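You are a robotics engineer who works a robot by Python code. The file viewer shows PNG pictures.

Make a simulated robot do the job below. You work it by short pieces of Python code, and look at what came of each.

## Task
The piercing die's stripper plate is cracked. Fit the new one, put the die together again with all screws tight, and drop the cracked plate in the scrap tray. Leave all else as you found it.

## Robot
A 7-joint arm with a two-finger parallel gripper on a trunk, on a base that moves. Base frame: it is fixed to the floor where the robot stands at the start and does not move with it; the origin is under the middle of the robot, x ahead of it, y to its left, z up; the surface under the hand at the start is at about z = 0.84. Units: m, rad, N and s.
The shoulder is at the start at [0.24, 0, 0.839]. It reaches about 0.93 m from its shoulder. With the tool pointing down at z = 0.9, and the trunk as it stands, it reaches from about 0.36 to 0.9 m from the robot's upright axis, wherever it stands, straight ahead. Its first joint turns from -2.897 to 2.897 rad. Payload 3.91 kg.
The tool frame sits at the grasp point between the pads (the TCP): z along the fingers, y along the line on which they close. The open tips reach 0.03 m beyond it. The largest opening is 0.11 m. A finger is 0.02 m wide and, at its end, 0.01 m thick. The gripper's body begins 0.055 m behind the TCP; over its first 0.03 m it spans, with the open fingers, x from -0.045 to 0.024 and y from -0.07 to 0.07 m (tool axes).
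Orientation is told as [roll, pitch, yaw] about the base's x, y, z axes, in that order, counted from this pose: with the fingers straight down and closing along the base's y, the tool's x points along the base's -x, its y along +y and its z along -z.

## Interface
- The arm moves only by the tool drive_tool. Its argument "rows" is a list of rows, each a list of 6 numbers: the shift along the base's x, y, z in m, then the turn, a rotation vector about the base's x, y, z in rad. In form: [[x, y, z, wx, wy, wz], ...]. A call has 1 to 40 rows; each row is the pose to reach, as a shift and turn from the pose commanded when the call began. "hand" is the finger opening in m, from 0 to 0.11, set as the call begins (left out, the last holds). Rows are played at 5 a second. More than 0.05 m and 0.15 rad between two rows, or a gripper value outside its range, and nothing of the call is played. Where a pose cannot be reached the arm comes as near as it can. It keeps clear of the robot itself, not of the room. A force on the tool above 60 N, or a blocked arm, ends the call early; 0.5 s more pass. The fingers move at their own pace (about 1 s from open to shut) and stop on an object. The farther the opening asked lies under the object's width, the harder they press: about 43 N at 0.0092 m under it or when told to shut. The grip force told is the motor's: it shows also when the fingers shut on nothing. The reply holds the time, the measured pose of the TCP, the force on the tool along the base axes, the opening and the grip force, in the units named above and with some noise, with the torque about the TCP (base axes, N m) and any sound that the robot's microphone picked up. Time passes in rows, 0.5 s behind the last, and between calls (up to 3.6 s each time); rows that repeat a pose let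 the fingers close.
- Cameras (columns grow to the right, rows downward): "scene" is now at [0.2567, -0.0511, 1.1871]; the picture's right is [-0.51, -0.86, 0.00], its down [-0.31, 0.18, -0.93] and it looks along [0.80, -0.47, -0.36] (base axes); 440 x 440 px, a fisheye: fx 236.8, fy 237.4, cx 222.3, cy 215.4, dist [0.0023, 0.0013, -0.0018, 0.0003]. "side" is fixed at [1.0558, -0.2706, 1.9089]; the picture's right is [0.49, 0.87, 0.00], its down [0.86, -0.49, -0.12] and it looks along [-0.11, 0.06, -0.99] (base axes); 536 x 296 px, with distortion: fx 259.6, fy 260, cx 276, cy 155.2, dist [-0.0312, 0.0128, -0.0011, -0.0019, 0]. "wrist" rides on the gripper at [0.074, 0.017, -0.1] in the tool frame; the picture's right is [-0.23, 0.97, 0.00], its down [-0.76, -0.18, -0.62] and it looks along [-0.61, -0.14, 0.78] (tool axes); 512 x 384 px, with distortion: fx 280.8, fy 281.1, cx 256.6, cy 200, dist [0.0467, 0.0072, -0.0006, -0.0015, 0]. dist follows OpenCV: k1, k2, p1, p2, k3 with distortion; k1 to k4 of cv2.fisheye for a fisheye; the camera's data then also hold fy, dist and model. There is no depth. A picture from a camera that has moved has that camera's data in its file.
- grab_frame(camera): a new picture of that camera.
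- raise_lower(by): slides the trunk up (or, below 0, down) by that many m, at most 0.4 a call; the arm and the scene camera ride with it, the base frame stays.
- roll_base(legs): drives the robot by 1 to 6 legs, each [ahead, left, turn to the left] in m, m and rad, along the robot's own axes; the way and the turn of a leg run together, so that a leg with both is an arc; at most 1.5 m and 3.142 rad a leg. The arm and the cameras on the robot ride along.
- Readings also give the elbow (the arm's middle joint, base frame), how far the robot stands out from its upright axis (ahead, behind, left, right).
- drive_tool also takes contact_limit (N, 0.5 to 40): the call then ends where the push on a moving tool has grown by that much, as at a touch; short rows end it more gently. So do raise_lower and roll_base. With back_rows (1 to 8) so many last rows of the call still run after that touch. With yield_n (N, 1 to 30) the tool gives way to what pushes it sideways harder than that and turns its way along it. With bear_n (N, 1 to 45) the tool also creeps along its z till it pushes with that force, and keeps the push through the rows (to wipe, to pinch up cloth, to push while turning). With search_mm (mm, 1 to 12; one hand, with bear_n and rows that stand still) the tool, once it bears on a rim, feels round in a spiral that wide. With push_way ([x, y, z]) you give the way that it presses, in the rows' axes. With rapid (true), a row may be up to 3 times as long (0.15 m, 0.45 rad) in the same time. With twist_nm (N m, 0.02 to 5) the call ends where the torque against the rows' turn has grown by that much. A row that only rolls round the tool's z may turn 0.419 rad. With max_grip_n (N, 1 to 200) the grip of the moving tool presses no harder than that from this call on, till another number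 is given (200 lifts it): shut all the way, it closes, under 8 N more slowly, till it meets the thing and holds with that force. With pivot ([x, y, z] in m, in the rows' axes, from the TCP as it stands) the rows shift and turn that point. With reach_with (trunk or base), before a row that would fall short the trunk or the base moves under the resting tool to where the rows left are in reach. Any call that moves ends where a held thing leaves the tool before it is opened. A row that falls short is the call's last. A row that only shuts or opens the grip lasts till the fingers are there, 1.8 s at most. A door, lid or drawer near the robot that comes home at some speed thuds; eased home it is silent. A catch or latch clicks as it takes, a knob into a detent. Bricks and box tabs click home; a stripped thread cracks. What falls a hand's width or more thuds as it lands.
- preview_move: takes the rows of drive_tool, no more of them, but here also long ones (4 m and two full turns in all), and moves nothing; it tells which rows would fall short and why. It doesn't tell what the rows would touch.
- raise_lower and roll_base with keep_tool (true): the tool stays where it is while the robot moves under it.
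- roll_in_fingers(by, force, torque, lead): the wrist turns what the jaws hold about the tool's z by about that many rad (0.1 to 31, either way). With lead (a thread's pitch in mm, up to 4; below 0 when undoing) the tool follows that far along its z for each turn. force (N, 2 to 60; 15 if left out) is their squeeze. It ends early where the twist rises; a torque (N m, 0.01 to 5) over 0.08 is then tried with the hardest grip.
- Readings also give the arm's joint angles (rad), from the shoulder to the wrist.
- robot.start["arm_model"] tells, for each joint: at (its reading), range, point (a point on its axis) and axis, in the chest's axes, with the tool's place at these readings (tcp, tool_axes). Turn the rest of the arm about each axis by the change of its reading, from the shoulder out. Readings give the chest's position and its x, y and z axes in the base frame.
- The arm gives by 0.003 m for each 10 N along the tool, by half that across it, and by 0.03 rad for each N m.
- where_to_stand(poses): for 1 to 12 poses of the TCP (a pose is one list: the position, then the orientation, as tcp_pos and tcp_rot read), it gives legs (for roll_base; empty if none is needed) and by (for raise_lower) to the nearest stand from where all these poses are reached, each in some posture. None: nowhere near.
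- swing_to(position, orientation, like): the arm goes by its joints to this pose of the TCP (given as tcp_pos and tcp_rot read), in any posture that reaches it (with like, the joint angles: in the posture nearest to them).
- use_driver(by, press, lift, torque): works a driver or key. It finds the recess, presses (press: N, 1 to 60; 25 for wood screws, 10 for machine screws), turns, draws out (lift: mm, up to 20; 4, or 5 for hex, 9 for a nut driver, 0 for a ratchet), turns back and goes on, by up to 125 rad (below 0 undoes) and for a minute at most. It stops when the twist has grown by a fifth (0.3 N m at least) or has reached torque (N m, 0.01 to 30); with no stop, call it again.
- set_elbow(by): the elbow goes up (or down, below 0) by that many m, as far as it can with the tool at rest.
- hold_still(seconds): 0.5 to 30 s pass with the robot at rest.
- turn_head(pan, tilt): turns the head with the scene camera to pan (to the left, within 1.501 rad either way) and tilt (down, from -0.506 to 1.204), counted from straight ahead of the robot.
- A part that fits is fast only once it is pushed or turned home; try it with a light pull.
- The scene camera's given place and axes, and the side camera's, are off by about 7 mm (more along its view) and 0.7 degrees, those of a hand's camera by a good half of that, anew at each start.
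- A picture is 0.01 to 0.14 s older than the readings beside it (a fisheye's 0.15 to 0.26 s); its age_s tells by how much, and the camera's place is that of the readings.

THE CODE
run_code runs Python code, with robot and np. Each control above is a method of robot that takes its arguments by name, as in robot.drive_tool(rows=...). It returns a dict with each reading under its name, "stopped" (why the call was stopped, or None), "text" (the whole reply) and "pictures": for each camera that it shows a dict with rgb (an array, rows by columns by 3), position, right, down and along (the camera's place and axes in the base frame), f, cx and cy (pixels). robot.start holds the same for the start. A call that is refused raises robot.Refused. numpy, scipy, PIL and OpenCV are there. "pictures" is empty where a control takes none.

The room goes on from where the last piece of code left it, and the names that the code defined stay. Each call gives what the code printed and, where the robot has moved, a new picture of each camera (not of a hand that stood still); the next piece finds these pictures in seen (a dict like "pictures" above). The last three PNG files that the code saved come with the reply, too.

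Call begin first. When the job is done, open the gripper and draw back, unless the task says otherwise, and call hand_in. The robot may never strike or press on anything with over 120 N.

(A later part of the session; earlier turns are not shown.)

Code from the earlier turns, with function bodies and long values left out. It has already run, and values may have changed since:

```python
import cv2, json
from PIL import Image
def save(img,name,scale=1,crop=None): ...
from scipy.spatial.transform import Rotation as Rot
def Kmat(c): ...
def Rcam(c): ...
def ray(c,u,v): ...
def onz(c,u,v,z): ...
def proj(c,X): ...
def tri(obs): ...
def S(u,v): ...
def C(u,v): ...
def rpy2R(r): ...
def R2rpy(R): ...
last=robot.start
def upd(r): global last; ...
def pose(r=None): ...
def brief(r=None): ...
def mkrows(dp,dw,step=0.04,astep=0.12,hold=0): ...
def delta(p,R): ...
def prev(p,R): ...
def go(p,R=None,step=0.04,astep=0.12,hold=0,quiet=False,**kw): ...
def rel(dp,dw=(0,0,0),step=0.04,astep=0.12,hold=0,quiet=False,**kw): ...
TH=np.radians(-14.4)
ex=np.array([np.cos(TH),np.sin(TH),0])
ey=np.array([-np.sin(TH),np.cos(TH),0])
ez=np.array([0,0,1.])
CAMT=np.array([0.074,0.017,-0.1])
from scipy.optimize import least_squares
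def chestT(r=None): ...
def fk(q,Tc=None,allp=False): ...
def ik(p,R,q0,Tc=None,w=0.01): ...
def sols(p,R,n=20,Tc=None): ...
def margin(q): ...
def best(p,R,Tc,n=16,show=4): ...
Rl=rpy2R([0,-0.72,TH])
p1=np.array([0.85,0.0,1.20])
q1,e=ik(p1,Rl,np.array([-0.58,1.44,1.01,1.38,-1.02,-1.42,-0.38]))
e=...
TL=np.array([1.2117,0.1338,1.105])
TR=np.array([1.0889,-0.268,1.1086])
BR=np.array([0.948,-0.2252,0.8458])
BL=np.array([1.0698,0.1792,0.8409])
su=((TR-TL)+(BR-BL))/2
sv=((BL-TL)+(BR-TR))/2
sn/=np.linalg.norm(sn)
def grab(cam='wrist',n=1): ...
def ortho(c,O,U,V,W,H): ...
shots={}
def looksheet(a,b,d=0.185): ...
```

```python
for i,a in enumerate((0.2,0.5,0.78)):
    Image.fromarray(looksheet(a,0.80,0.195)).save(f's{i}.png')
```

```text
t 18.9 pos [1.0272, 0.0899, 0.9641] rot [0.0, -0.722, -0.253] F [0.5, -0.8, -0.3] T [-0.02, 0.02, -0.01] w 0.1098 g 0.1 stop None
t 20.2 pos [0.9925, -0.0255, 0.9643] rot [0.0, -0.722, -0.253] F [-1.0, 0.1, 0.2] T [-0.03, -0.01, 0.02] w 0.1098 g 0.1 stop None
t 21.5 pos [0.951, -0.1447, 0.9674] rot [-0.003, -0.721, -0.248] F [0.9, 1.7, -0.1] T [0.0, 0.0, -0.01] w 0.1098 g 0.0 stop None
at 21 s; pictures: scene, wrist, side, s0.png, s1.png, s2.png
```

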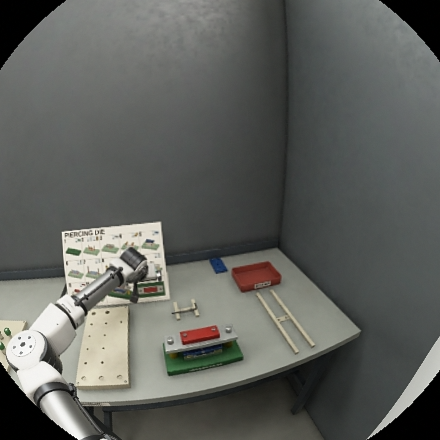

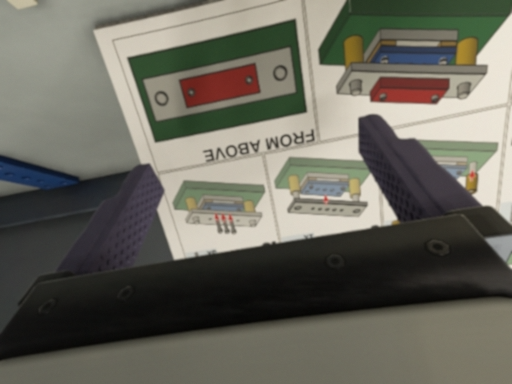

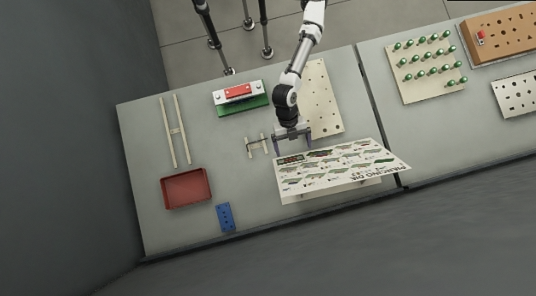

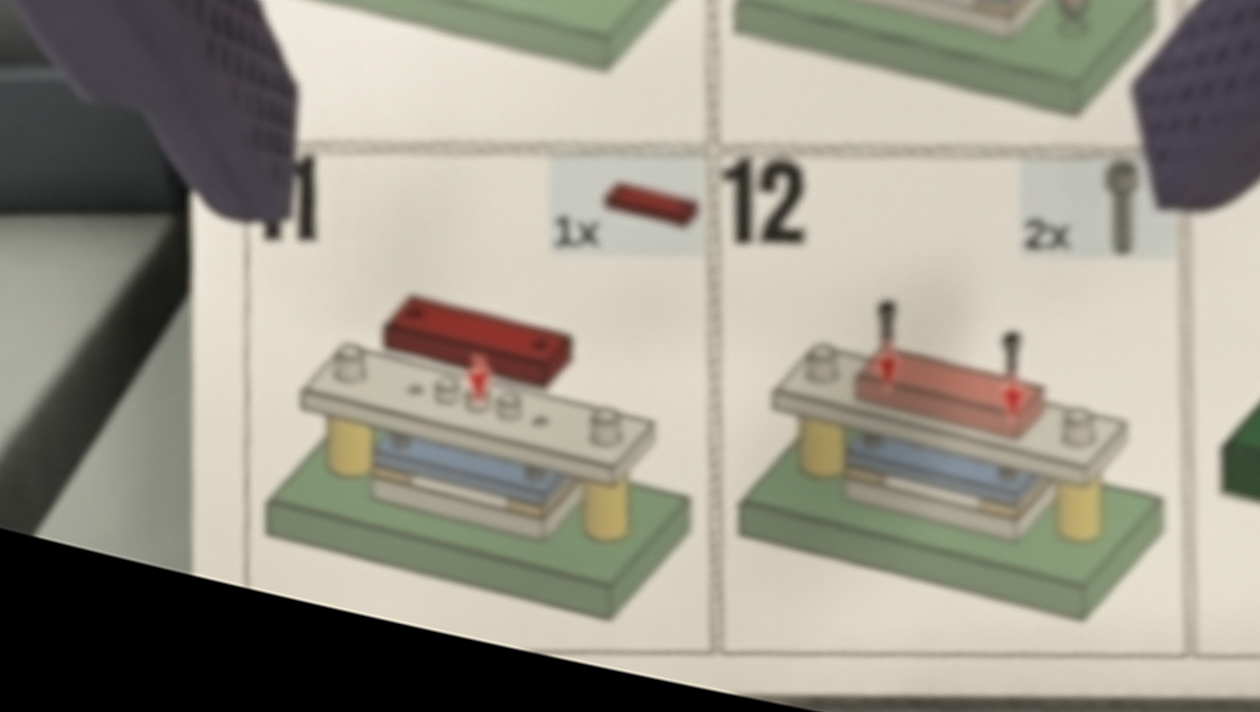

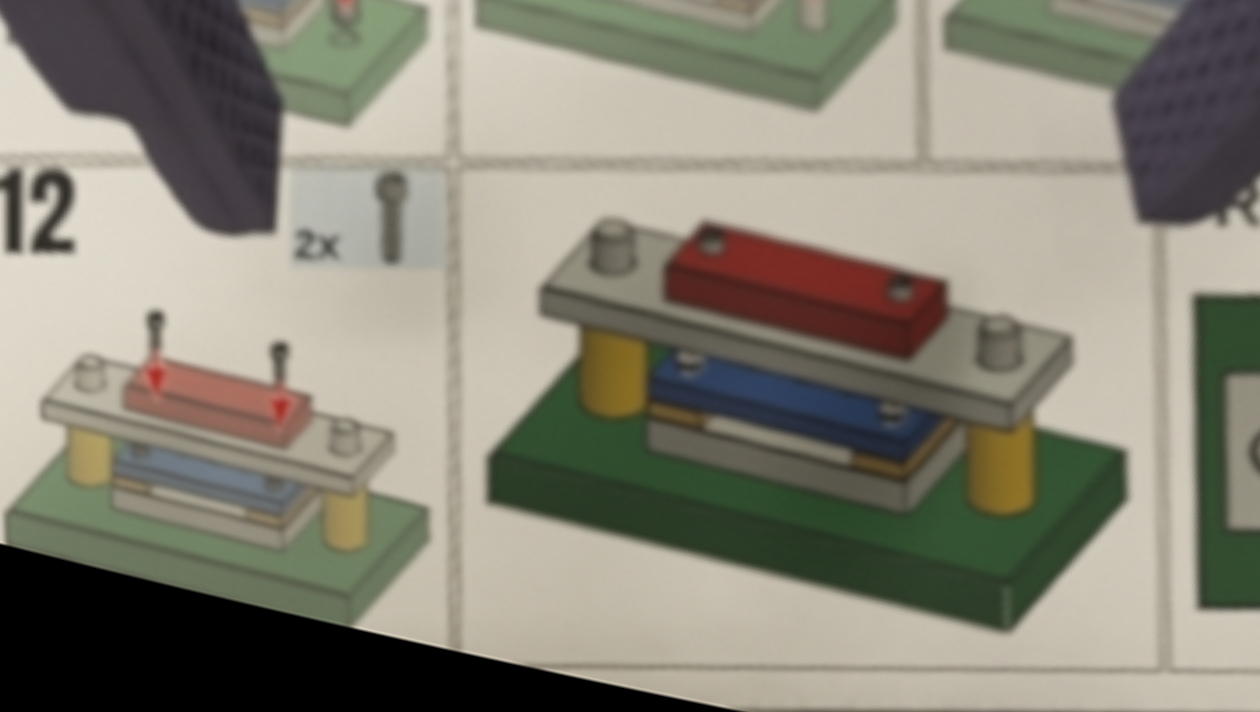

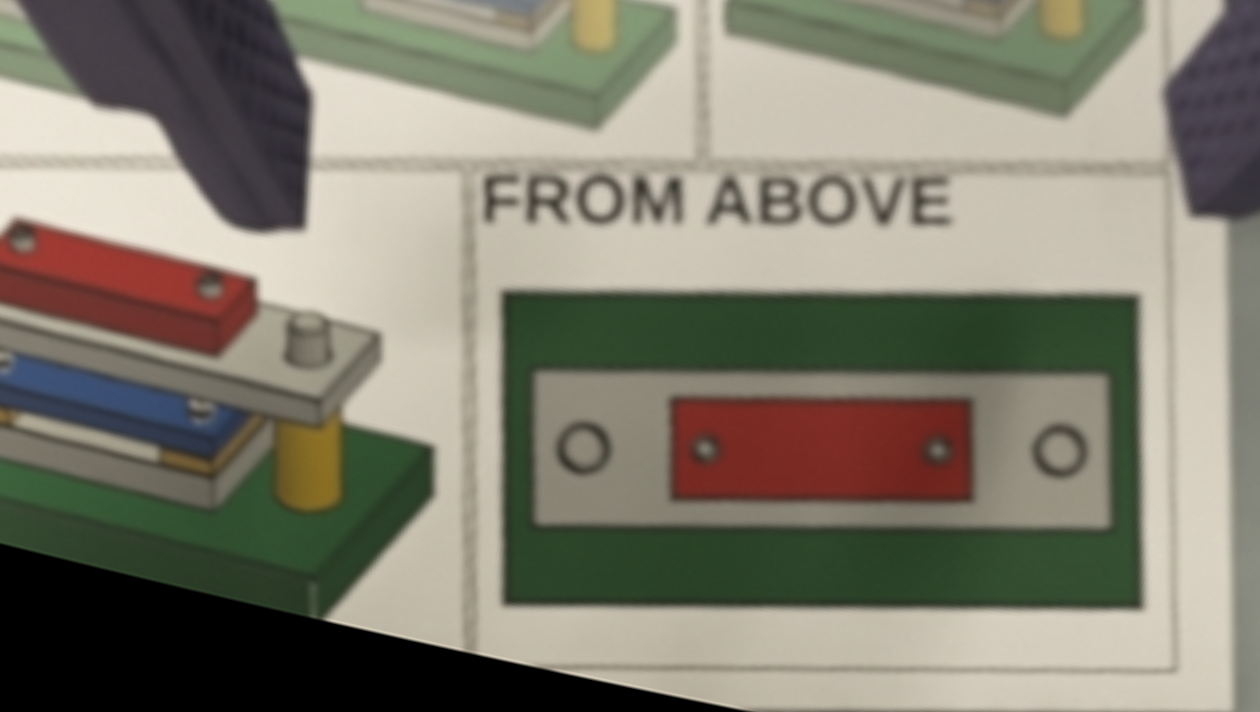

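```python
def Rd(yaw=0,pitch=0,roll=0): return Rot.from_euler('z',TH+yaw).as_matrix()@rpy2R([roll,pitch,0])
def T2B(a,b,z): return a*ex+b*ey+z*ez
def B2T(X): X=np.array(X);return np.array([X@ex,X@ey,X[2]])
go([0.88,-0.13,1.10],Rd(0,-0.4))
go([0.66,-0.216,1.05],Rd(),hold=2)
print(last['joint angles'],last['elbow'])
c=grab('wrist',3);shots['die0']=c
def top(c,ca,cb,z,w=0.24,h=0.16,ppm=5000):
    # view from above, far side at the top, robot's left at the left
    return ortho(c,T2B(ca+h/2,cb+w/2,z),-ey*w,-ex*h,int(w*ppm),int(h*ppm))
save(c['rgb'][::-1,::-1].copy(),'a.png',3,(0,100,512,384))
```

```text
t 22.7 pos [0.8798, -0.1298, 1.1025] rot [-0.001, -0.4, -0.25] F [0.8, 1.3, -0.5] T [0.0, -0.01, -0.02] w 0.1098 g 0.0 stop None
t 24.6 pos [0.6564, -0.2147, 1.0488] rot [0.0, -0.002, -0.254] F [0.2, 0.2, 0.8] T [-0.03, -0.01, 0.0] w 0.1098 g 0.1 stop None
[-0.485, 1.82, 1.375, 1.847, -1.862, -1.684, -1.148] [0.5613, 0.1319, 1.2037]
at 25 s; pictures: scene, wrist, side, a.png
```

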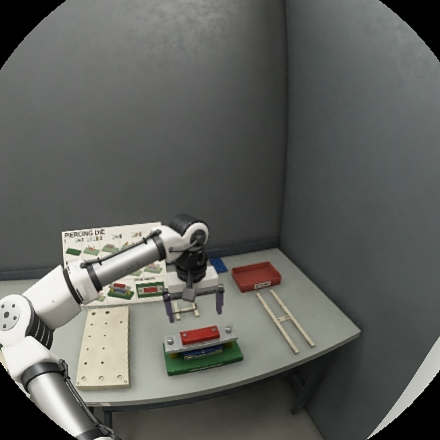

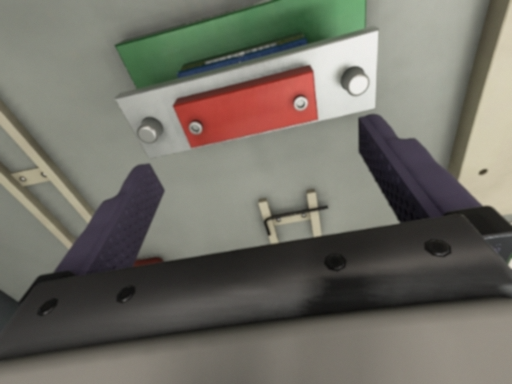

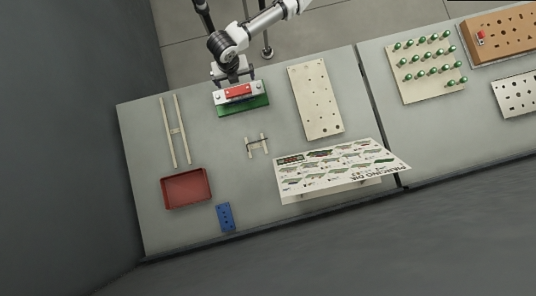

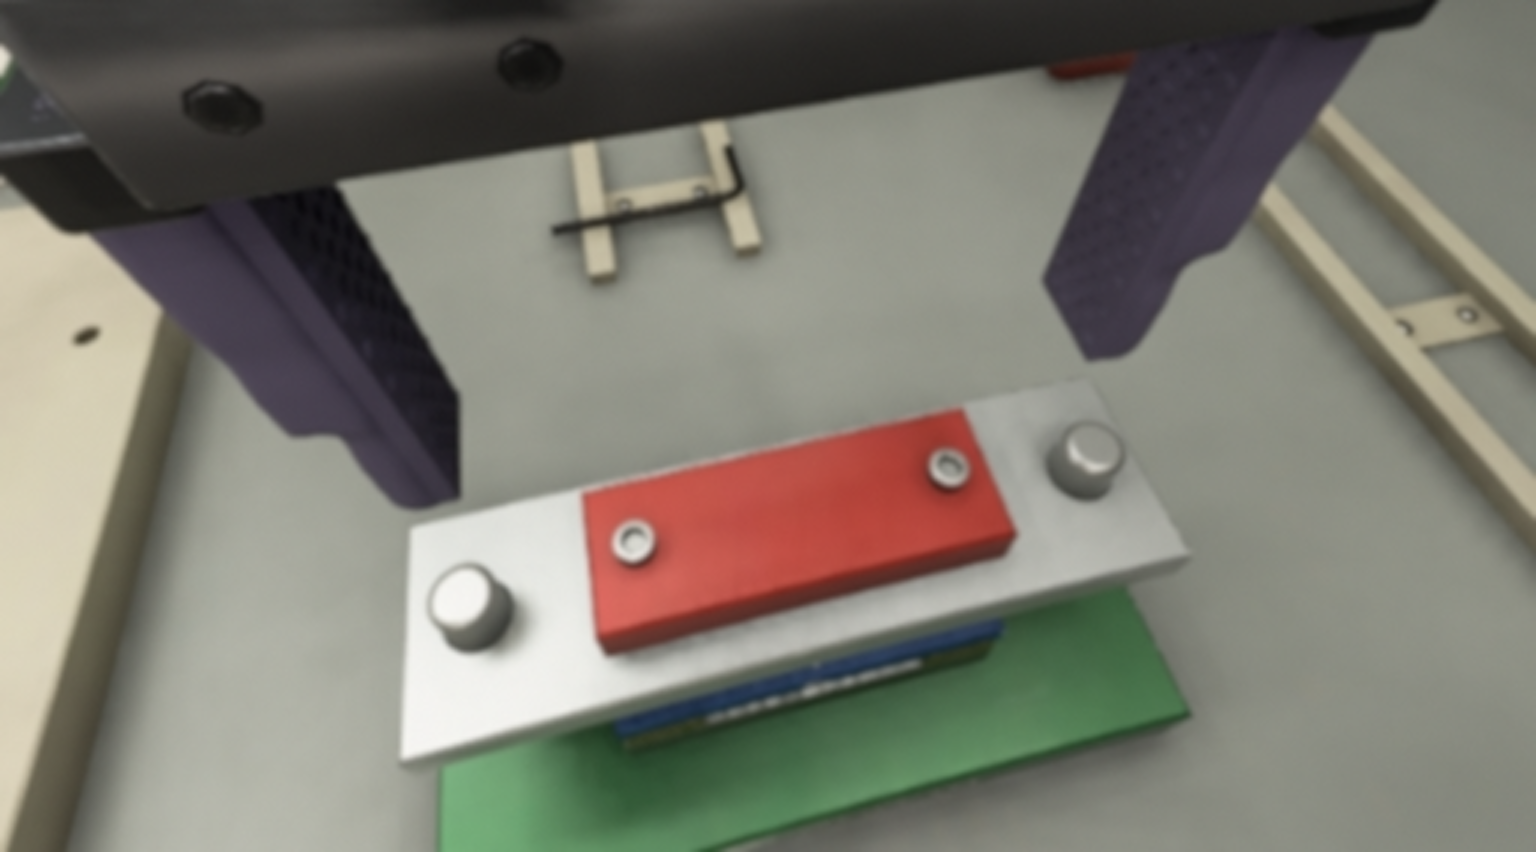

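```python
def goto(p,R=None,n=2,tol=0.0004,atol=0.003,quiet=False,**kw):
    r=go(p,R,hold=2,quiet=True,**kw)
    for i in range(n):
        if r['stopped']: break
        dp,dw=delta(p,R)
        if np.linalg.norm(dp)<tol and np.linalg.norm(dw)<atol: break
        r=go(p,R,hold=2,quiet=True)
    if not quiet: brief()
    return r
def snap(name=None,n=3):
    ims=[];ps=[];rs=[];cs=[]
    for i in range(n):
        r=robot.grab_frame(camera='wrist');c=r['pictures']['wrist'];ims.append(c['rgb'].astype(float));cs.append(c)
    c=dict(c);c['rgb']=np.clip(np.mean(ims,0)+.5,0,255).astype(np.uint8)
    c['raw']={k:np.mean([x[k] for x in cs],0) for k in ('position','right','down','along')}
    c.update(c['raw'])
    c['tcp']=pose();c['q']=np.array(last['joint angles'])
    if name: shots[name]=c
    return c
r=robot.grab_frame(camera='wrist');print(r['text'],r.keys())
for i in range(4):
    r=robot.grab_frame(camera='wrist');c=r['pictures']['wrist'];print(c['position'],c['along'],c['right'])
for i in range(3):
    upd(robot.hold_still(seconds=0.5));brief()
bc=T2B(0.77,0.255,0.86)
views=[(0,0,0,1.05,0,0),(0.0,0.0,0.6,1.02,0,0),(0,0,-0.7,1.02,0,0)]
for i,(a,b,yaw,z,pi,ro) in enumerate(views):
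    p=T2B(0.77+a,0.255+b,z)
    t=prev(p,Rd(yaw,pi,ro))
    if 'every row' not in t: print(i,t);continue
    goto(p,Rd(yaw,pi,ro));print(last['joint angles'])
    c=snap(('board',i));save(c['rgb'],f's{i}.png',2)
```

```text
taken dict_keys(['stopped', 'text', 'taken', 'pictures'])
[ 0.5898 -0.1782  1.1477] [ 0.5531 -0.2912 -0.7806] [ 0.4658  0.8849 -0.    ]
[ 0.5898 -0.1782  1.1477] [ 0.5531 -0.2912 -0.7806] [ 0.4658  0.8849 -0.    ]
[ 0.5898 -0.1782  1.1477] [ 0.5531 -0.2912 -0.7806] [ 0.4658  0.8849 -0.    ]
[ 0.5898 -0.1782  1.1477] [ 0.5531 -0.2912 -0.7806] [ 0.4658  0.8849 -0.    ]
t 25.1 pos [0.6567, -0.2149, 1.0487] rot [0.0, -0.001, -0.254] F [0.2, 0.9, 0.1] T [0.0, 0.03, 0.0] w 0.1098 g 0.1 stop None
t 25.6 pos [0.6568, -0.2149, 1.0487] rot [0.0, -0.001, -0.254] F [0.0, -0.1, -0.9] T [0.02, 0.0, -0.01] w 0.1098 g 0.0 stop None
t 26.1 pos [0.6568, -0.2149, 1.0487] rot [0.0, -0.002, -0.254] F [0.3, 0.8, -0.1] T [-0.02, 0.0, 0.02] w 0.1098 g 0.0 stop None
t 29.5 pos [0.8106, 0.0554, 1.0509] rot [-0.001, 0.004, -0.256] F [0.4, -0.8, -0.2] T [-0.02, -0.02, 0.02] w 0.1098 g 0.1 stop None
[-0.82, 1.754, 1.389, 1.417, -1.731, -1.778, -0.374]
t 32.6 pos [0.8079, 0.0543, 1.0198] rot [-0.001, -0.002, 0.35] F [-0.3, -0.2, 0.2] T [-0.04, 0.0, 0.01] w 0.1098 g 0.0 stop None
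[-0.841, 1.73, 1.447, 1.466, -1.716, -1.707, -0.995]
t 36.7 pos [0.8104, 0.0559, 1.0198] rot [0.002, -0.008, -0.955] F [0.4, 0.2, -0.2] T [-0.03, 0.0, 0.01] w 0.1098 g 0.1 stop None
[-0.834, 1.682, 1.395, 1.461, -1.663, -1.749, 0.307]
at 37 s; pictures: scene, wrist, side, s0.png, s1.png, s2.png
```

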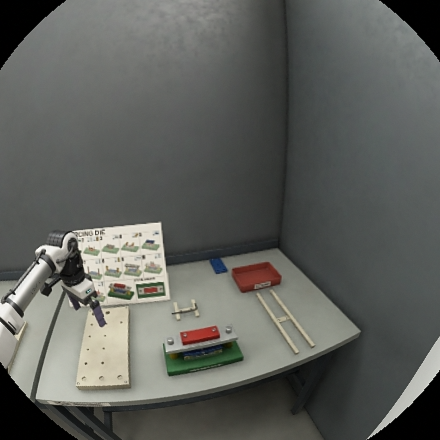

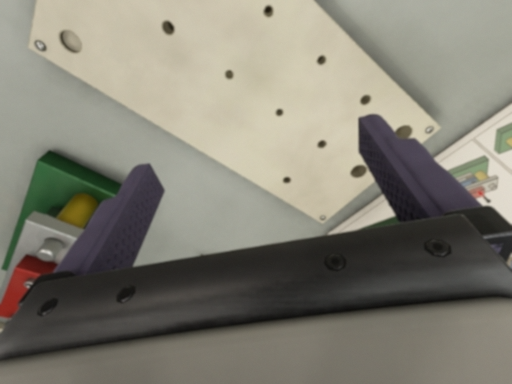

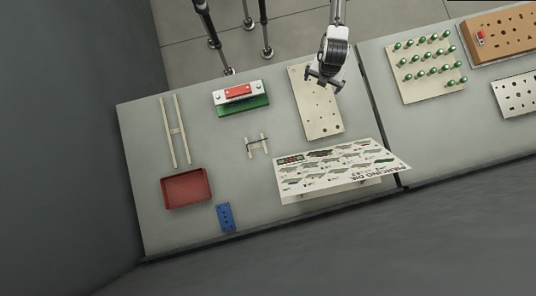

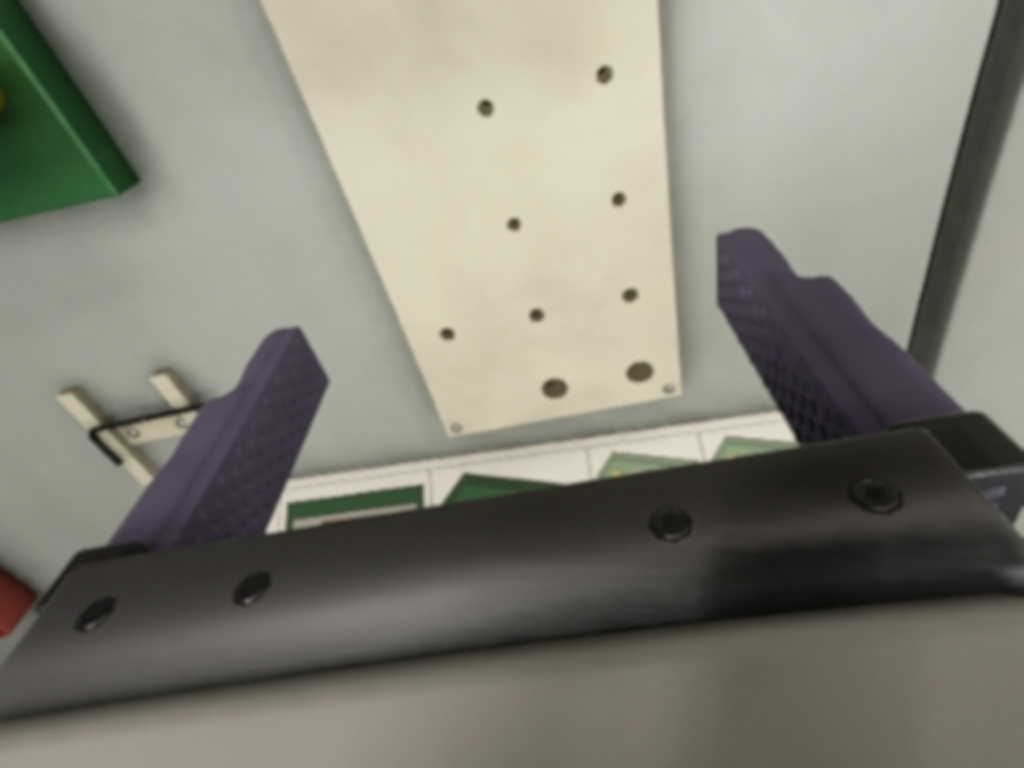

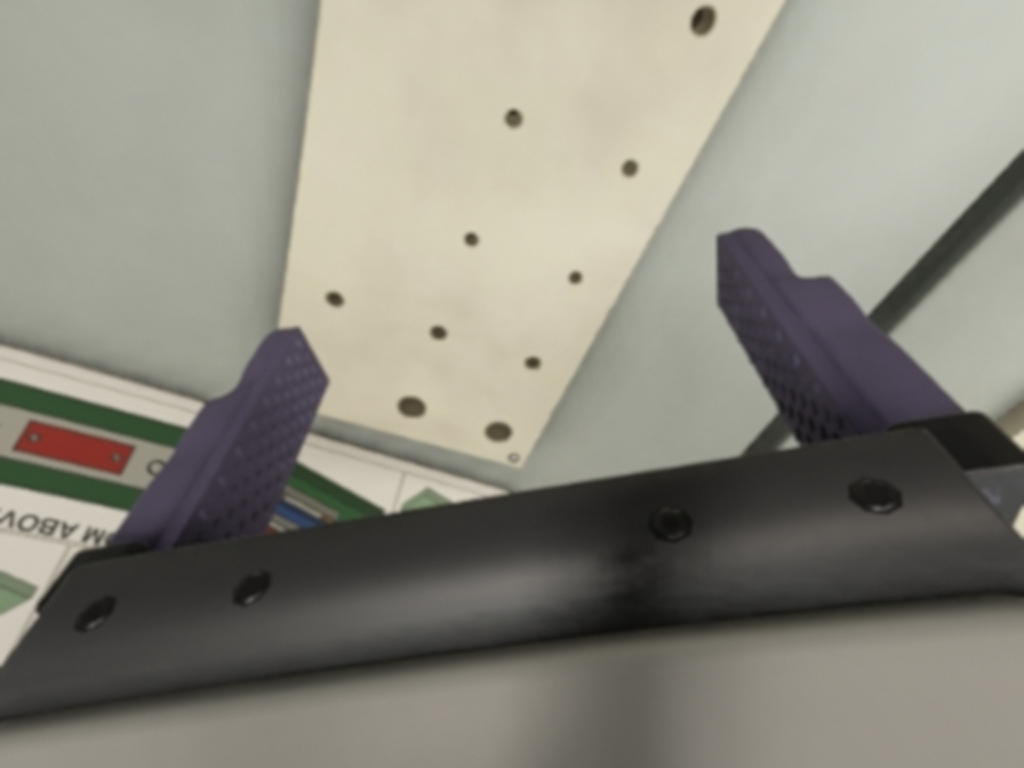

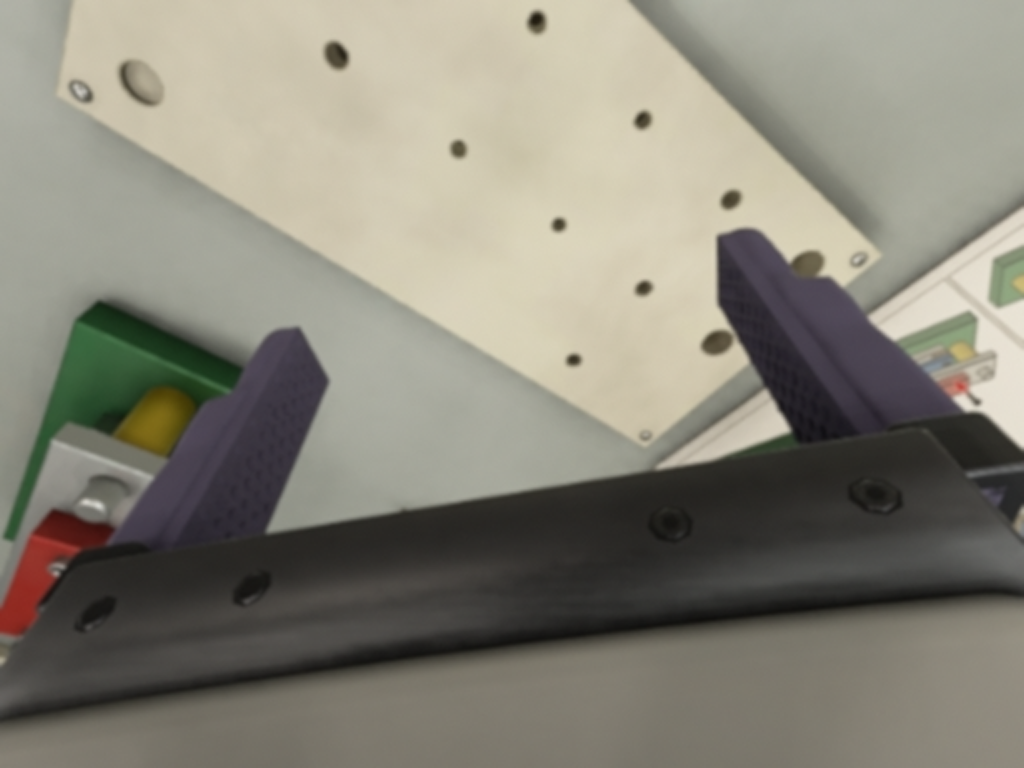

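```python
views=[(0.0,0,-1.5,1.03,0,0),(0.0,0,-2.3,1.03,0,0),(-0.02,0,-3.0,1.03,0,0),(0,0,-1.5,0.97,0,0),(-0.03,0,0,0.96,0,0),(-0.04,0,0,1.0,-0.35,0),(-0.02,0.05,0,1.02,0,-0.3),(-0.02,-0.05,0,1.04,0,0.3),(-0.03,0,1.4,1.03,0,0),(-0.03,0,2.1,1.06,0,0),(-0.06,0,0.3,1.12,0,0)]
for i,(a,b,yaw,z,pi,ro) in enumerate(views):
    p=T2B(0.77+a,0.255+b,z)
    t=prev(p,Rd(yaw,pi,ro))
    if 'every row' not in t: print(i,t);continue
    go(p,Rd(yaw,pi,ro),hold=3);print('   err',*delta(p,Rd(yaw,pi,ro)),last['joint angles'])
    c=snap(('board',i+3))
ks=[k for k in shots if k[0]=='board']
M=np.zeros((4*270,4*512,3),np.uint8)
for j,k in enumerate(ks): M[j//4*270:j//4*270+270,j%4*512:j%4*512+512]=shots[k]['rgb'][:270]
save(M,'a.png',0.8)
```

```text
t 38.8 pos [0.8095, 0.0558, 1.0321] rot [0.003, 0.006, -1.747] F [0.6, 0.7, -0.2] T [-0.01, 0.03, 0.01] w 0.1098 g 0.1 stop None
   err [-0.0003 -0.0003 -0.0021] [-0.0054  0.004  -0.0043] [-0.829, 1.709, 1.381, 1.449, -1.681, -1.775, 1.103]
t 40.9 pos [0.8087, 0.0544, 1.0277] rot [0.0, -0.005, -2.551] F [0.1, -0.2, -0.1] T [-0.03, -0.01, 0.0] w 0.1098 g 0.1 stop None
   err [0.0005 0.0011 0.0023] [ 0.0028 -0.0042 -0.0003] [-0.824, 1.681, 1.358, 1.447, -1.66, -1.796, 1.906]
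t 42.8 pos [0.79, 0.0601, 1.031] rot [-0.006, 0.002, 3.032] F [0.2, 0.3, 0.6] T [0.0, 0.02, -0.01] w 0.1098 g 0.0 stop None
   err [-0.0001  0.0004 -0.001 ] [-0.0057  0.0026 -0.0001] [-0.885, 1.709, 1.375, 1.532, -1.7, -1.768, 2.576]
t 46.1 pos [0.8082, 0.057, 0.9687] rot [0.004, 0.004, -1.748] F [0.0, -0.2, 0.0] T [0.0, -0.05, 0.03] w 0.1098 g 0.0 stop None
   err [ 0.001  -0.0015  0.0013] [-0.0032  0.0046 -0.0033] [-0.855, 1.653, 1.484, 1.504, -1.641, -1.66, 1.094]
t 49.4 pos [0.781, 0.0643, 0.9596] rot [0.005, -0.002, -0.255] F [-0.1, 0.3, -0.5] T [-0.01, -0.01, 0.04] w 0.1098 g 0.1 stop None
   err [-0.0008 -0.0013  0.0004] [-0.0043  0.0032  0.0037] [-0.932, 1.691, 1.531, 1.618, -1.689, -1.606, -0.436]
t 50.8 pos [0.7701, 0.0665, 1.0006] rot [-0.005, -0.352, -0.253] F [0.1, 0.5, 0.5] T [0.0, 0.02, -0.01] w 0.1098 g 0.1 stop None
   err [ 0.0004 -0.0011 -0.0006] [0.005  0.0008 0.0034] [-1.134, 1.674, 1.41, 1.892, -1.548, -1.381, -0.529]
t 52.2 pos [0.8032, 0.1051, 1.0187] rot [-0.299, 0.003, -0.253] F [0.5, -0.2, -0.1] T [0.0, -0.01, 0.02] w 0.1098 g 0.0 stop None
   err [-0.0009  0.0038  0.0013] [-0.0017 -0.0027  0.0017] [-0.939, 1.648, 1.388, 1.328, -1.902, -1.719, -0.199]
t 53.9 pos [0.7779, 0.0126, 1.0415] rot [0.302, -0.006, -0.249] F [0.9, 0.7, 0.1] T [0.0, 0.0, -0.01] w 0.1098 g 0.0 stop None
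   err [-0.0005 -0.0006 -0.0015] [-0.0005  0.0063 -0.0023] [-0.771, 1.881, 1.532, 1.66, -1.635, -1.754, -0.621]
t 57.0 pos [0.7786, 0.0633, 1.0301] rot [-0.001, 0.005, 1.145] F [-0.6, 0.0, -0.2] T [-0.02, 0.01, -0.03] w 0.1098 g 0.0 stop None
   err [ 0.0016 -0.0003 -0.0001] [ 0.005  -0.0011  0.0037] [-0.932, 1.829, 1.506, 1.578, -1.834, -1.63, -1.806]
t 58.9 pos [0.7784, 0.064, 1.0607] rot [0.001, 0.006, 1.849] F [0.0, 0.6, 0.3] T [0.0, -0.02, -0.02] w 0.1098 g 0.0 stop None
   err [ 0.0018 -0.001  -0.0007] [ 0.006   0.0007 -0.0003] [-0.934, 1.923, 1.524, 1.548, -1.925, -1.62, -2.482]
t 62.8 pos [0.7535, 0.0685, 1.1188] rot [0.001, -0.01, 0.055] F [1.2, 0.0, 0.5] T [-0.03, 0.0, -0.03] w 0.1098 g 0.0 stop None
   err [-0.0024  0.0019  0.0012] [-0.0015  0.0099 -0.0063] [-0.963, 1.847, 1.286, 1.574, -1.852, -1.834, -0.742]
at 63 s; pictures: scene, wrist, side, a.png
```

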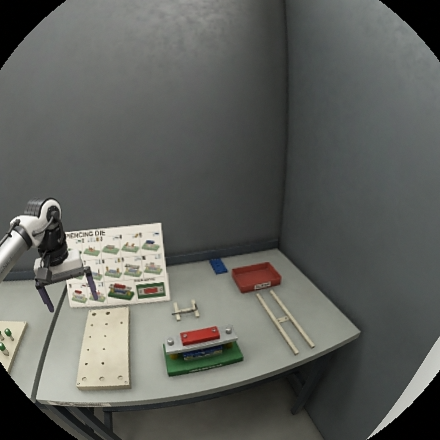

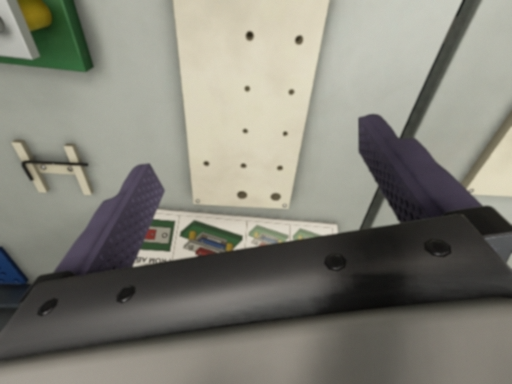

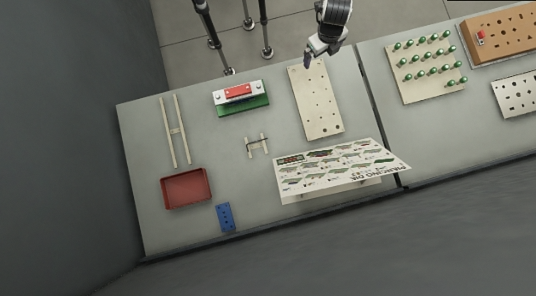

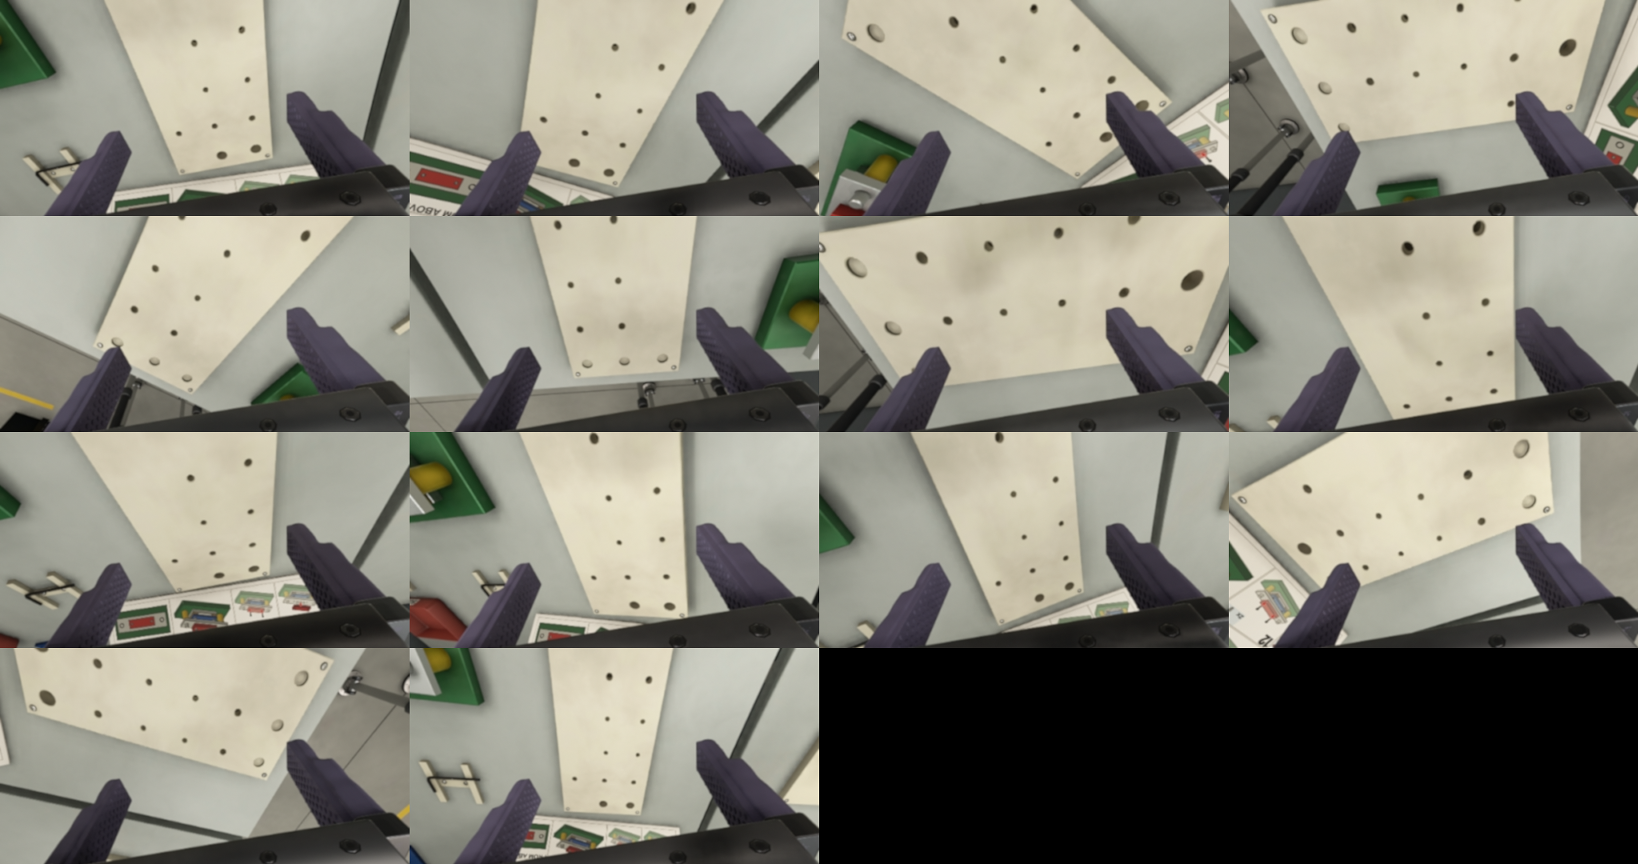

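```python
from scipy import ndimage as ndi
c=shots[('board',13)]
pix=[(249,35),(299,40),(247,89),(291,92),(245,131),(286,133),(206,163),(243,165),(280,168),(242,195),(276,197)]
H0=np.array([onz(c,u,v,0.86) for u,v in pix]);print(np.array([B2T(x) for x in H0]))
def blobs(c,thr=0.72):
    g=c['rgb'].astype(float).mean(2)
    bg=cv2.morphologyEx(g.astype(np.float32),cv2.MORPH_CLOSE,cv2.getStructuringElement(cv2.MORPH_ELLIPSE,(35,35)))
    rat=g/bg
    lab,n=ndi.label(rat<thr);out=[]
    for i,sl in enumerate(ndi.find_objects(lab)):
        m=lab==i+1;a=m.sum()
        if a<8 or a>700: continue
        md=ndi.binary_dilation(m,iterations=3);ring=ndi.binary_dilation(m,iterations=6)&~md
        ys,xs=np.nonzero(md)
        if ys.min()==0 or xs.min()==0 or xs.max()==511: continue
        if g[ring].min()<0.8*np.median(g[ring]): continue
        b=np.median(g[ring]);inner=np.percentile(g[m],50)
        w=np.clip((b*0.97-g[md])/(b*0.97-inner),0,1)
        out.append(((xs*w).sum()/w.sum(),(ys*w).sum()/w.sum(),w.sum()))
    return np.array(out)
obs=[]
for k in ks:
    c=shots[k];B=blobs(c);pp=proj(c,H0)
    for j,p_ in enumerate(pp):
        d=np.linalg.norm(B[:,:2]-p_,axis=1)
        if d.min()<14: obs.append((k,j,B[d.argmin(),0],B[d.argmin(),1]))
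print(len(obs))
def corr(c,x):
    # x: shift (camera axes), rotation vector (camera axes)
    raw=c.get('raw',c);Rc=Rcam(raw);d=dict(c);d['raw']={k:raw[k] for k in ('position','right','down','along')}
    d['position']=np.array(raw['position'])+Rc@x[:3];Rn=Rc@Rot.from_rotvec(x[3:6]).as_matrix()
    d['right'],d['down'],d['along']=Rn.T
    return d
def res(x):
    X=x[6:].reshape(-1,3);cc={k:corr(shots[k],x[:6]) for k in ks};pp={k:proj(cc[k],X) for k in ks}
    return np.concatenate([pp[k][j]-[u,v] for k,j,u,v in obs])
s=least_squares(res,np.r_[np.zeros(6),H0.ravel()],loss='soft_l1',f_scale=0.5,x_scale=0.001)
print(s.x[:6],np.std(res(np.r_[np.zeros(6),H0.ravel()])),np.std(s.fun))
print(np.array([B2T(x) for x in s.x[6:].reshape(-1,3)]))
rr=s.fun.reshape(-1,2)
for k in ks:
    m=[i for i,o in enumerate(obs) if o[0]==k];print(k,len(m),rr[m].mean(0),rr[m].std(0))
J=s.jac;print(np.sqrt(np.diag(np.linalg.inv(J.T@J)))[:9]*np.std(s.fun))
HE=s.x[:6].copy()
```

```text
[[0.6943 0.2463 0.86  ]
 [0.6949 0.3022 0.86  ]
 [0.7515 0.247  0.86  ]
 [0.7511 0.3021 0.86  ]
 [0.8073 0.2472 0.86  ]
 [0.806  0.3037 0.86  ]
 [0.8627 0.1918 0.86  ]
 [0.8619 0.2468 0.86  ]
 [0.8631 0.3028 0.86  ]
 [0.9191 0.2477 0.86  ]
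 [0.9192 0.3034 0.86  ]]
120
[ 0.001   0.0024 -0.0045 -0.0017  0.0047  0.0032] 2.4963760974620204 0.6961890569375999
[[0.6939 0.25   0.8654]
 [0.6938 0.3048 0.8657]
 [0.7498 0.2502 0.8663]
 [0.7498 0.305  0.8662]
 [0.8058 0.2501 0.8659]
 [0.8055 0.3053 0.8664]
 [0.8614 0.1956 0.8663]
 [0.862  0.2502 0.8653]
 [0.8621 0.3053 0.8651]
 [0.9172 0.2506 0.8659]
 [0.9184 0.305  0.865 ]]
('board', 0) 9 [1.3625 0.0596] [0.2576 0.1754]
('board', 1) 9 [-0.7805  0.2032] [0.2244 0.0964]
('board', 2) 8 [-0.3764  1.4014] [0.2231 0.2256]
('board', 3) 8 [-0.1058 -0.1635] [0.5102 0.128 ]
('board', 4) 6 [-0.5679 -0.506 ] [0.2069 0.1248]
('board', 5) 5 [ 0.6331 -0.2004] [0.2013 0.2156]
('board', 6) 8 [0.1846 0.3256] [0.4469 0.1663]
('board', 7) 10 [ 0.1899 -0.5504] [0.1334 1.5493]
('board', 8) 9 [0.6839 0.0532] [0.2774 0.1336]
('board', 9) 9 [-0.1546 -0.8195] [0.1181 0.2106]
('board', 10) 9 [-0.415  -0.4124] [0.2157 0.1572]
('board', 11) 10 [-0.63   -0.3505] [0.204  0.1802]
('board', 12) 9 [0.2964 1.109 ] [0.1893 0.2963]
('board', 13) 11 [0.1828 0.1153] [0.1519 0.0844]
[0.0007 0.0006 0.0011 0.0018 0.0036 0.0043 0.0003 0.0004 0.0011]
at 63 s; pictures: none, as the robot has not moved
```

```python
HX=s.x[6:].reshape(-1,3).copy()
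def boardres(c):
    cc=corr(c,HE);B=blobs(c);pp=proj(cc,HX);e=[]
    for j,p_ in enumerate(pp):
        d=np.linalg.norm(B[:,:2]-p_,axis=1)
        if d.min()<4: e.append(onz(cc,*B[d.argmin(),:2],HX[j,2])-HX[j])
    return B2T(np.median(e,0))[:2]*1000,len(e)
p0=T2B(0.74,0.26,0.98)
go(p0,Rd(),hold=3)
for name,d in [('none',None),('+a',ex*0.01),('-a',-ex*0.01),('+b',ey*0.01),('-b',-ey*0.01),('+z',ez*0.01),('-z',-ez*0.01),('+a',ex*0.01),('-b',-ey*0.01)]:
    if d is not None:
        upd(robot.drive_tool(rows=[list(-d)+[0,0,0]]*3+[[0]*6]*4))
    c=snap(n=2)
    print(name,np.round(B2T(pose()[0]-p0)*1000,1),np.round(B2T(delta(p0,Rd())[1])*1000,1),'img err mm',*boardres(c),last['joint angles'],last['robot x, y, heading'],last['chest position'])
```

```text
t 64.3 pos [0.7794, 0.0695, 0.9806] rot [-0.003, 0.003, -0.257] F [-1.0, -0.4, -0.2] T [0.04, 0.01, 0.01] w 0.1098 g 0.0 stop None
none [-2.4  1.1  0.6] [ 3.  -3.   5.7] img err mm [-0.1281 -0.4621] 9 [-0.935, 1.648, 1.463, 1.609, -1.658, -1.677, -0.426] [0.0022, -0.0006, 0.003] [0.1397, 0.0001, 1.1134]
+a [-1.9  1.   1. ] [ 3.  -3.   5.7] img err mm [ 0.2489 -0.7713] 9 [-0.934, 1.644, 1.457, 1.607, -1.653, -1.682, -0.426] [0.0022, -0.0006, 0.003] [0.1398, 0.0001, 1.1134]
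-a [-0.3  0.2  1.7] [ 3.  -2.   5.7] img err mm [0.0521 0.6782] 9 [-0.932, 1.641, 1.452, 1.607, -1.649, -1.688, -0.429] [0.0022, -0.0006, 0.003] [0.1397, 0.0001, 1.1135]
+b [-0.4  0.1 -0.5] [ 3.  -3.   5.7] img err mm [0.1107 0.2532] 9 [-0.934, 1.662, 1.464, 1.606, -1.67, -1.676, -0.426] [0.0022, -0.0006, 0.003] [0.1393, -0.0008, 1.107]
-b [-0.1  0.7  1.7] [ 3.  -2.   5.7] img err mm [ 0.8395 -1.1959] 9 [-0.932, 1.66, 1.457, 1.602, -1.667, -1.681, -0.426] [0.0022, -0.0006, 0.003] [0.1393, -0.0009, 1.107]
+z [-0.8 -0.   0.6] [ 3.  -2.   5.7] img err mm [ 0.4526 -1.8457] 9 [-0.932, 1.653, 1.454, 1.606, -1.662, -1.684, -0.428] [0.0022, -0.0006, 0.003] [0.1393, -0.0008, 1.107]
-z [-0.4  1.8  2.1] [ 3.  -3.   5.7] img err mm [-0.6713 -1.2564] 9 [-0.934, 1.646, 1.461, 1.602, -1.655, -1.679, -0.422] [0.0022, -0.0006, 0.003] [0.1411, 0.0008, 1.114]
+a [-0.6  1.4  1.6] [ 3.  -3.   5.7] img err mm [-1.2355  0.613 ] 9 [-0.934, 1.641, 1.457, 1.604, -1.649, -1.682, -0.424] [0.0022, -0.0006, 0.003] [0.1411, 0.0007, 1.114]
-b [-2.1  1.7  0.2] [ 3.  -2.   5.7] img err mm [0.132  0.3433] 9 [-0.934, 1.635, 1.454, 1.607, -1.644, -1.686, -0.426] [0.0022, -0.0006, 0.003] [0.141, 0.0008, 1.114]
at 76 s; pictures: scene, wrist, side
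```

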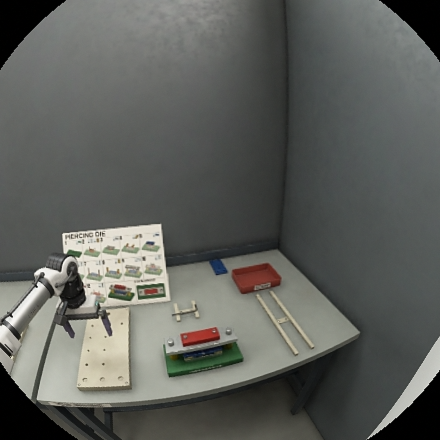

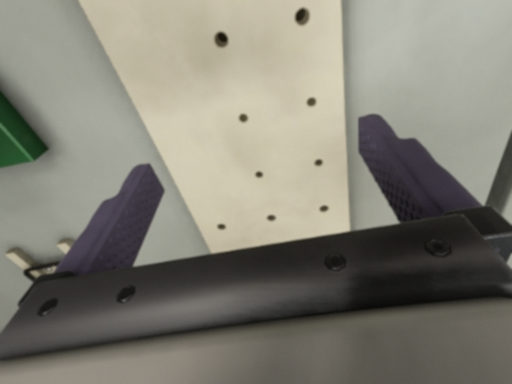

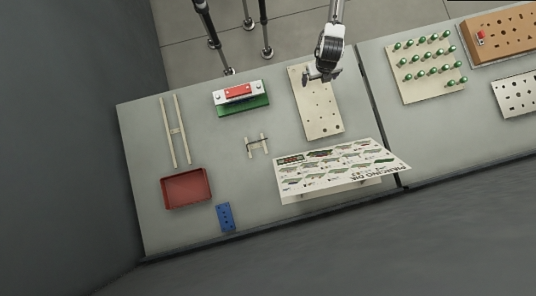

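```python
def stat(name):
    c=snap(n=2)
    e,n=boardres(c);m=B2T(pose()[0]-p0)*1000
    print(name,last['time_s'],np.round(m,1),np.round(B2T(delta(p0,Rd())[1])*1000,1),'img err mm',np.round(e,2),'true',np.round(m[:2]-e,2),last['joint angles'],last['chest position'])
for i in range(4):
    upd(robot.hold_still(seconds=0.7));stat('hold')
for i in range(3):
    upd(robot.drive_tool(rows=[[0]*6]*3));stat('zero')
for i in range(4):
    upd(robot.drive_tool(rows=[list(ex*0.0005)+[0,0,0]]*3));stat('+a .5')
for i in range(4):
    upd(robot.drive_tool(rows=[list(-ey*0.0005)+[0,0,0]]*3));stat('-b .5')
for i in range(4):
    upd(robot.drive_tool(rows=[list(ey*0.0005)+[0,0,0]]*3));stat('+b .5')
```

```text
hold 77.1 [-2.1  1.8  0.2] [ 3.  -3.   5.7] img err mm [0.13 0.41] true [-2.26  1.42] [-0.934, 1.635, 1.454, 1.607, -1.644, -1.686, -0.426] [0.141, 0.0008, 1.114]
hold 77.8 [-2.1  1.7  0.2] [ 3.  -3.   5.7] img err mm [0.11 0.42] true [-2.21  1.31] [-0.934, 1.635, 1.454, 1.607, -1.644, -1.686, -0.426] [0.141, 0.0008, 1.114]
hold 78.5 [-2.1  1.7  0.2] [ 3.  -3.   5.7] img err mm [0.1  0.41] true [-2.21  1.32] [-0.934, 1.635, 1.454, 1.607, -1.644, -1.686, -0.426] [0.141, 0.0008, 1.114]
hold 79.2 [-2.1  1.7  0.2] [ 3.  -3.   5.7] img err mm [0.11 0.42] true [-2.22  1.31] [-0.934, 1.635, 1.454, 1.607, -1.644, -1.686, -0.426] [0.141, 0.0008, 1.114]
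zero 79.9 [-2.1  1.7  0.2] [ 3.  -3.   5.7] img err mm [0.1  0.42] true [-2.21  1.31] [-0.934, 1.635, 1.454, 1.607, -1.644, -1.686, -0.426] [0.141, 0.0008, 1.114]
zero 80.6 [-2.1  1.7  0.2] [ 3.  -3.   5.7] img err mm [0.1  0.41] true [-2.21  1.32] [-0.934, 1.635, 1.454, 1.607, -1.644, -1.686, -0.426] [0.141, 0.0008, 1.114]
zero 81.3 [-2.1  1.7  0.2] [ 3.  -3.   5.7] img err mm [0.11 0.41] true [-2.22  1.32] [-0.934, 1.635, 1.454, 1.607, -1.644, -1.686, -0.426] [0.141, 0.0008, 1.114]
+a .5 82.0 [ 0.7  1.7 -0.8] [ 3.  -3.   5.7] img err mm [0.99 0.51] true [-0.31  1.22] [-0.93, 1.635, 1.454, 1.6, -1.642, -1.686, -0.422] [0.141, 0.0008, 1.114]
+a .5 82.7 [ 0.7  1.7 -0.8] [ 3.  -3.   5.7] img err mm [0.95 0.53] true [-0.27  1.19] [-0.93, 1.635, 1.454, 1.6, -1.642, -1.686, -0.422] [0.141, 0.0008, 1.114]
+a .5 83.4 [ 0.7  1.7 -0.8] [ 3.  -3.   5.7] img err mm [0.99 0.55] true [-0.31  1.17] [-0.93, 1.635, 1.454, 1.6, -1.642, -1.686, -0.422] [0.141, 0.0008, 1.114]
+a .5 84.1 [1.  1.2 0.3] [ 3.  -3.   5.7] img err mm [0.23 1.19] true [ 0.8 -0. ] [-0.927, 1.634, 1.454, 1.6, -1.642, -1.686, -0.424] [0.141, 0.0007, 1.114]
-b .5 84.8 [1.  1.2 0.3] [ 3.  -3.   5.7] img err mm [0.14 1.19] true [0.88 0.01] [-0.927, 1.634, 1.454, 1.6, -1.642, -1.686, -0.424] [0.141, 0.0008, 1.114]
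-b .5 85.5 [1.  1.2 0.3] [ 3.  -3.   5.7] img err mm [0.11 1.18] true [0.91 0.01] [-0.927, 1.634, 1.454, 1.6, -1.642, -1.686, -0.424] [0.141, 0.0008, 1.114]
-b .5 86.2 [1.  1.2 0.3] [ 3.  -3.   5.7] img err mm [0.15 1.19] true [ 0.88 -0.  ] [-0.927, 1.634, 1.454, 1.6, -1.642, -1.686, -0.424] [0.141, 0.0008, 1.114]
-b .5 86.9 [3.1 0.5 0.5] [ 3.  -3.   5.7] img err mm [ 1.97 -0.97] true [1.1  1.45] [-0.925, 1.634, 1.454, 1.597, -1.642, -1.688, -0.424] [0.141, 0.0008, 1.114]
+b .5 87.6 [1.  0.2 0.4] [ 3.  -2.   5.7] img err mm [1.   0.51] true [-0.04 -0.27] [-0.927, 1.634, 1.454, 1.6, -1.642, -1.688, -0.424] [0.141, 0.0008, 1.114]
+b .5 88.3 [1.  0.1 0.3] [ 3.  -3.   5.7] img err mm [0.91 0.61] true [ 0.08 -0.46] [-0.927, 1.634, 1.454, 1.6, -1.642, -1.688, -0.424] [0.141, 0.0008, 1.114]
+b .5 89.0 [2.1 2.1 0.5] [ 3.  -3.   5.7] img err mm [ 0.51 -0.15] true [1.63 2.25] [-0.927, 1.634, 1.454, 1.597, -1.642, -1.688, -0.422] [0.141, 0.0008, 1.114]
+b .5 89.7 [2.1 2.1 0.4] [ 3.  -3.   5.7] img err mm [ 0.47 -0.23] true [1.66 2.32] [-0.927, 1.634, 1.454, 1.597, -1.642, -1.688, -0.422] [0.141, 0.0008, 1.114]
at 90 s; pictures: scene, wrist, side
```

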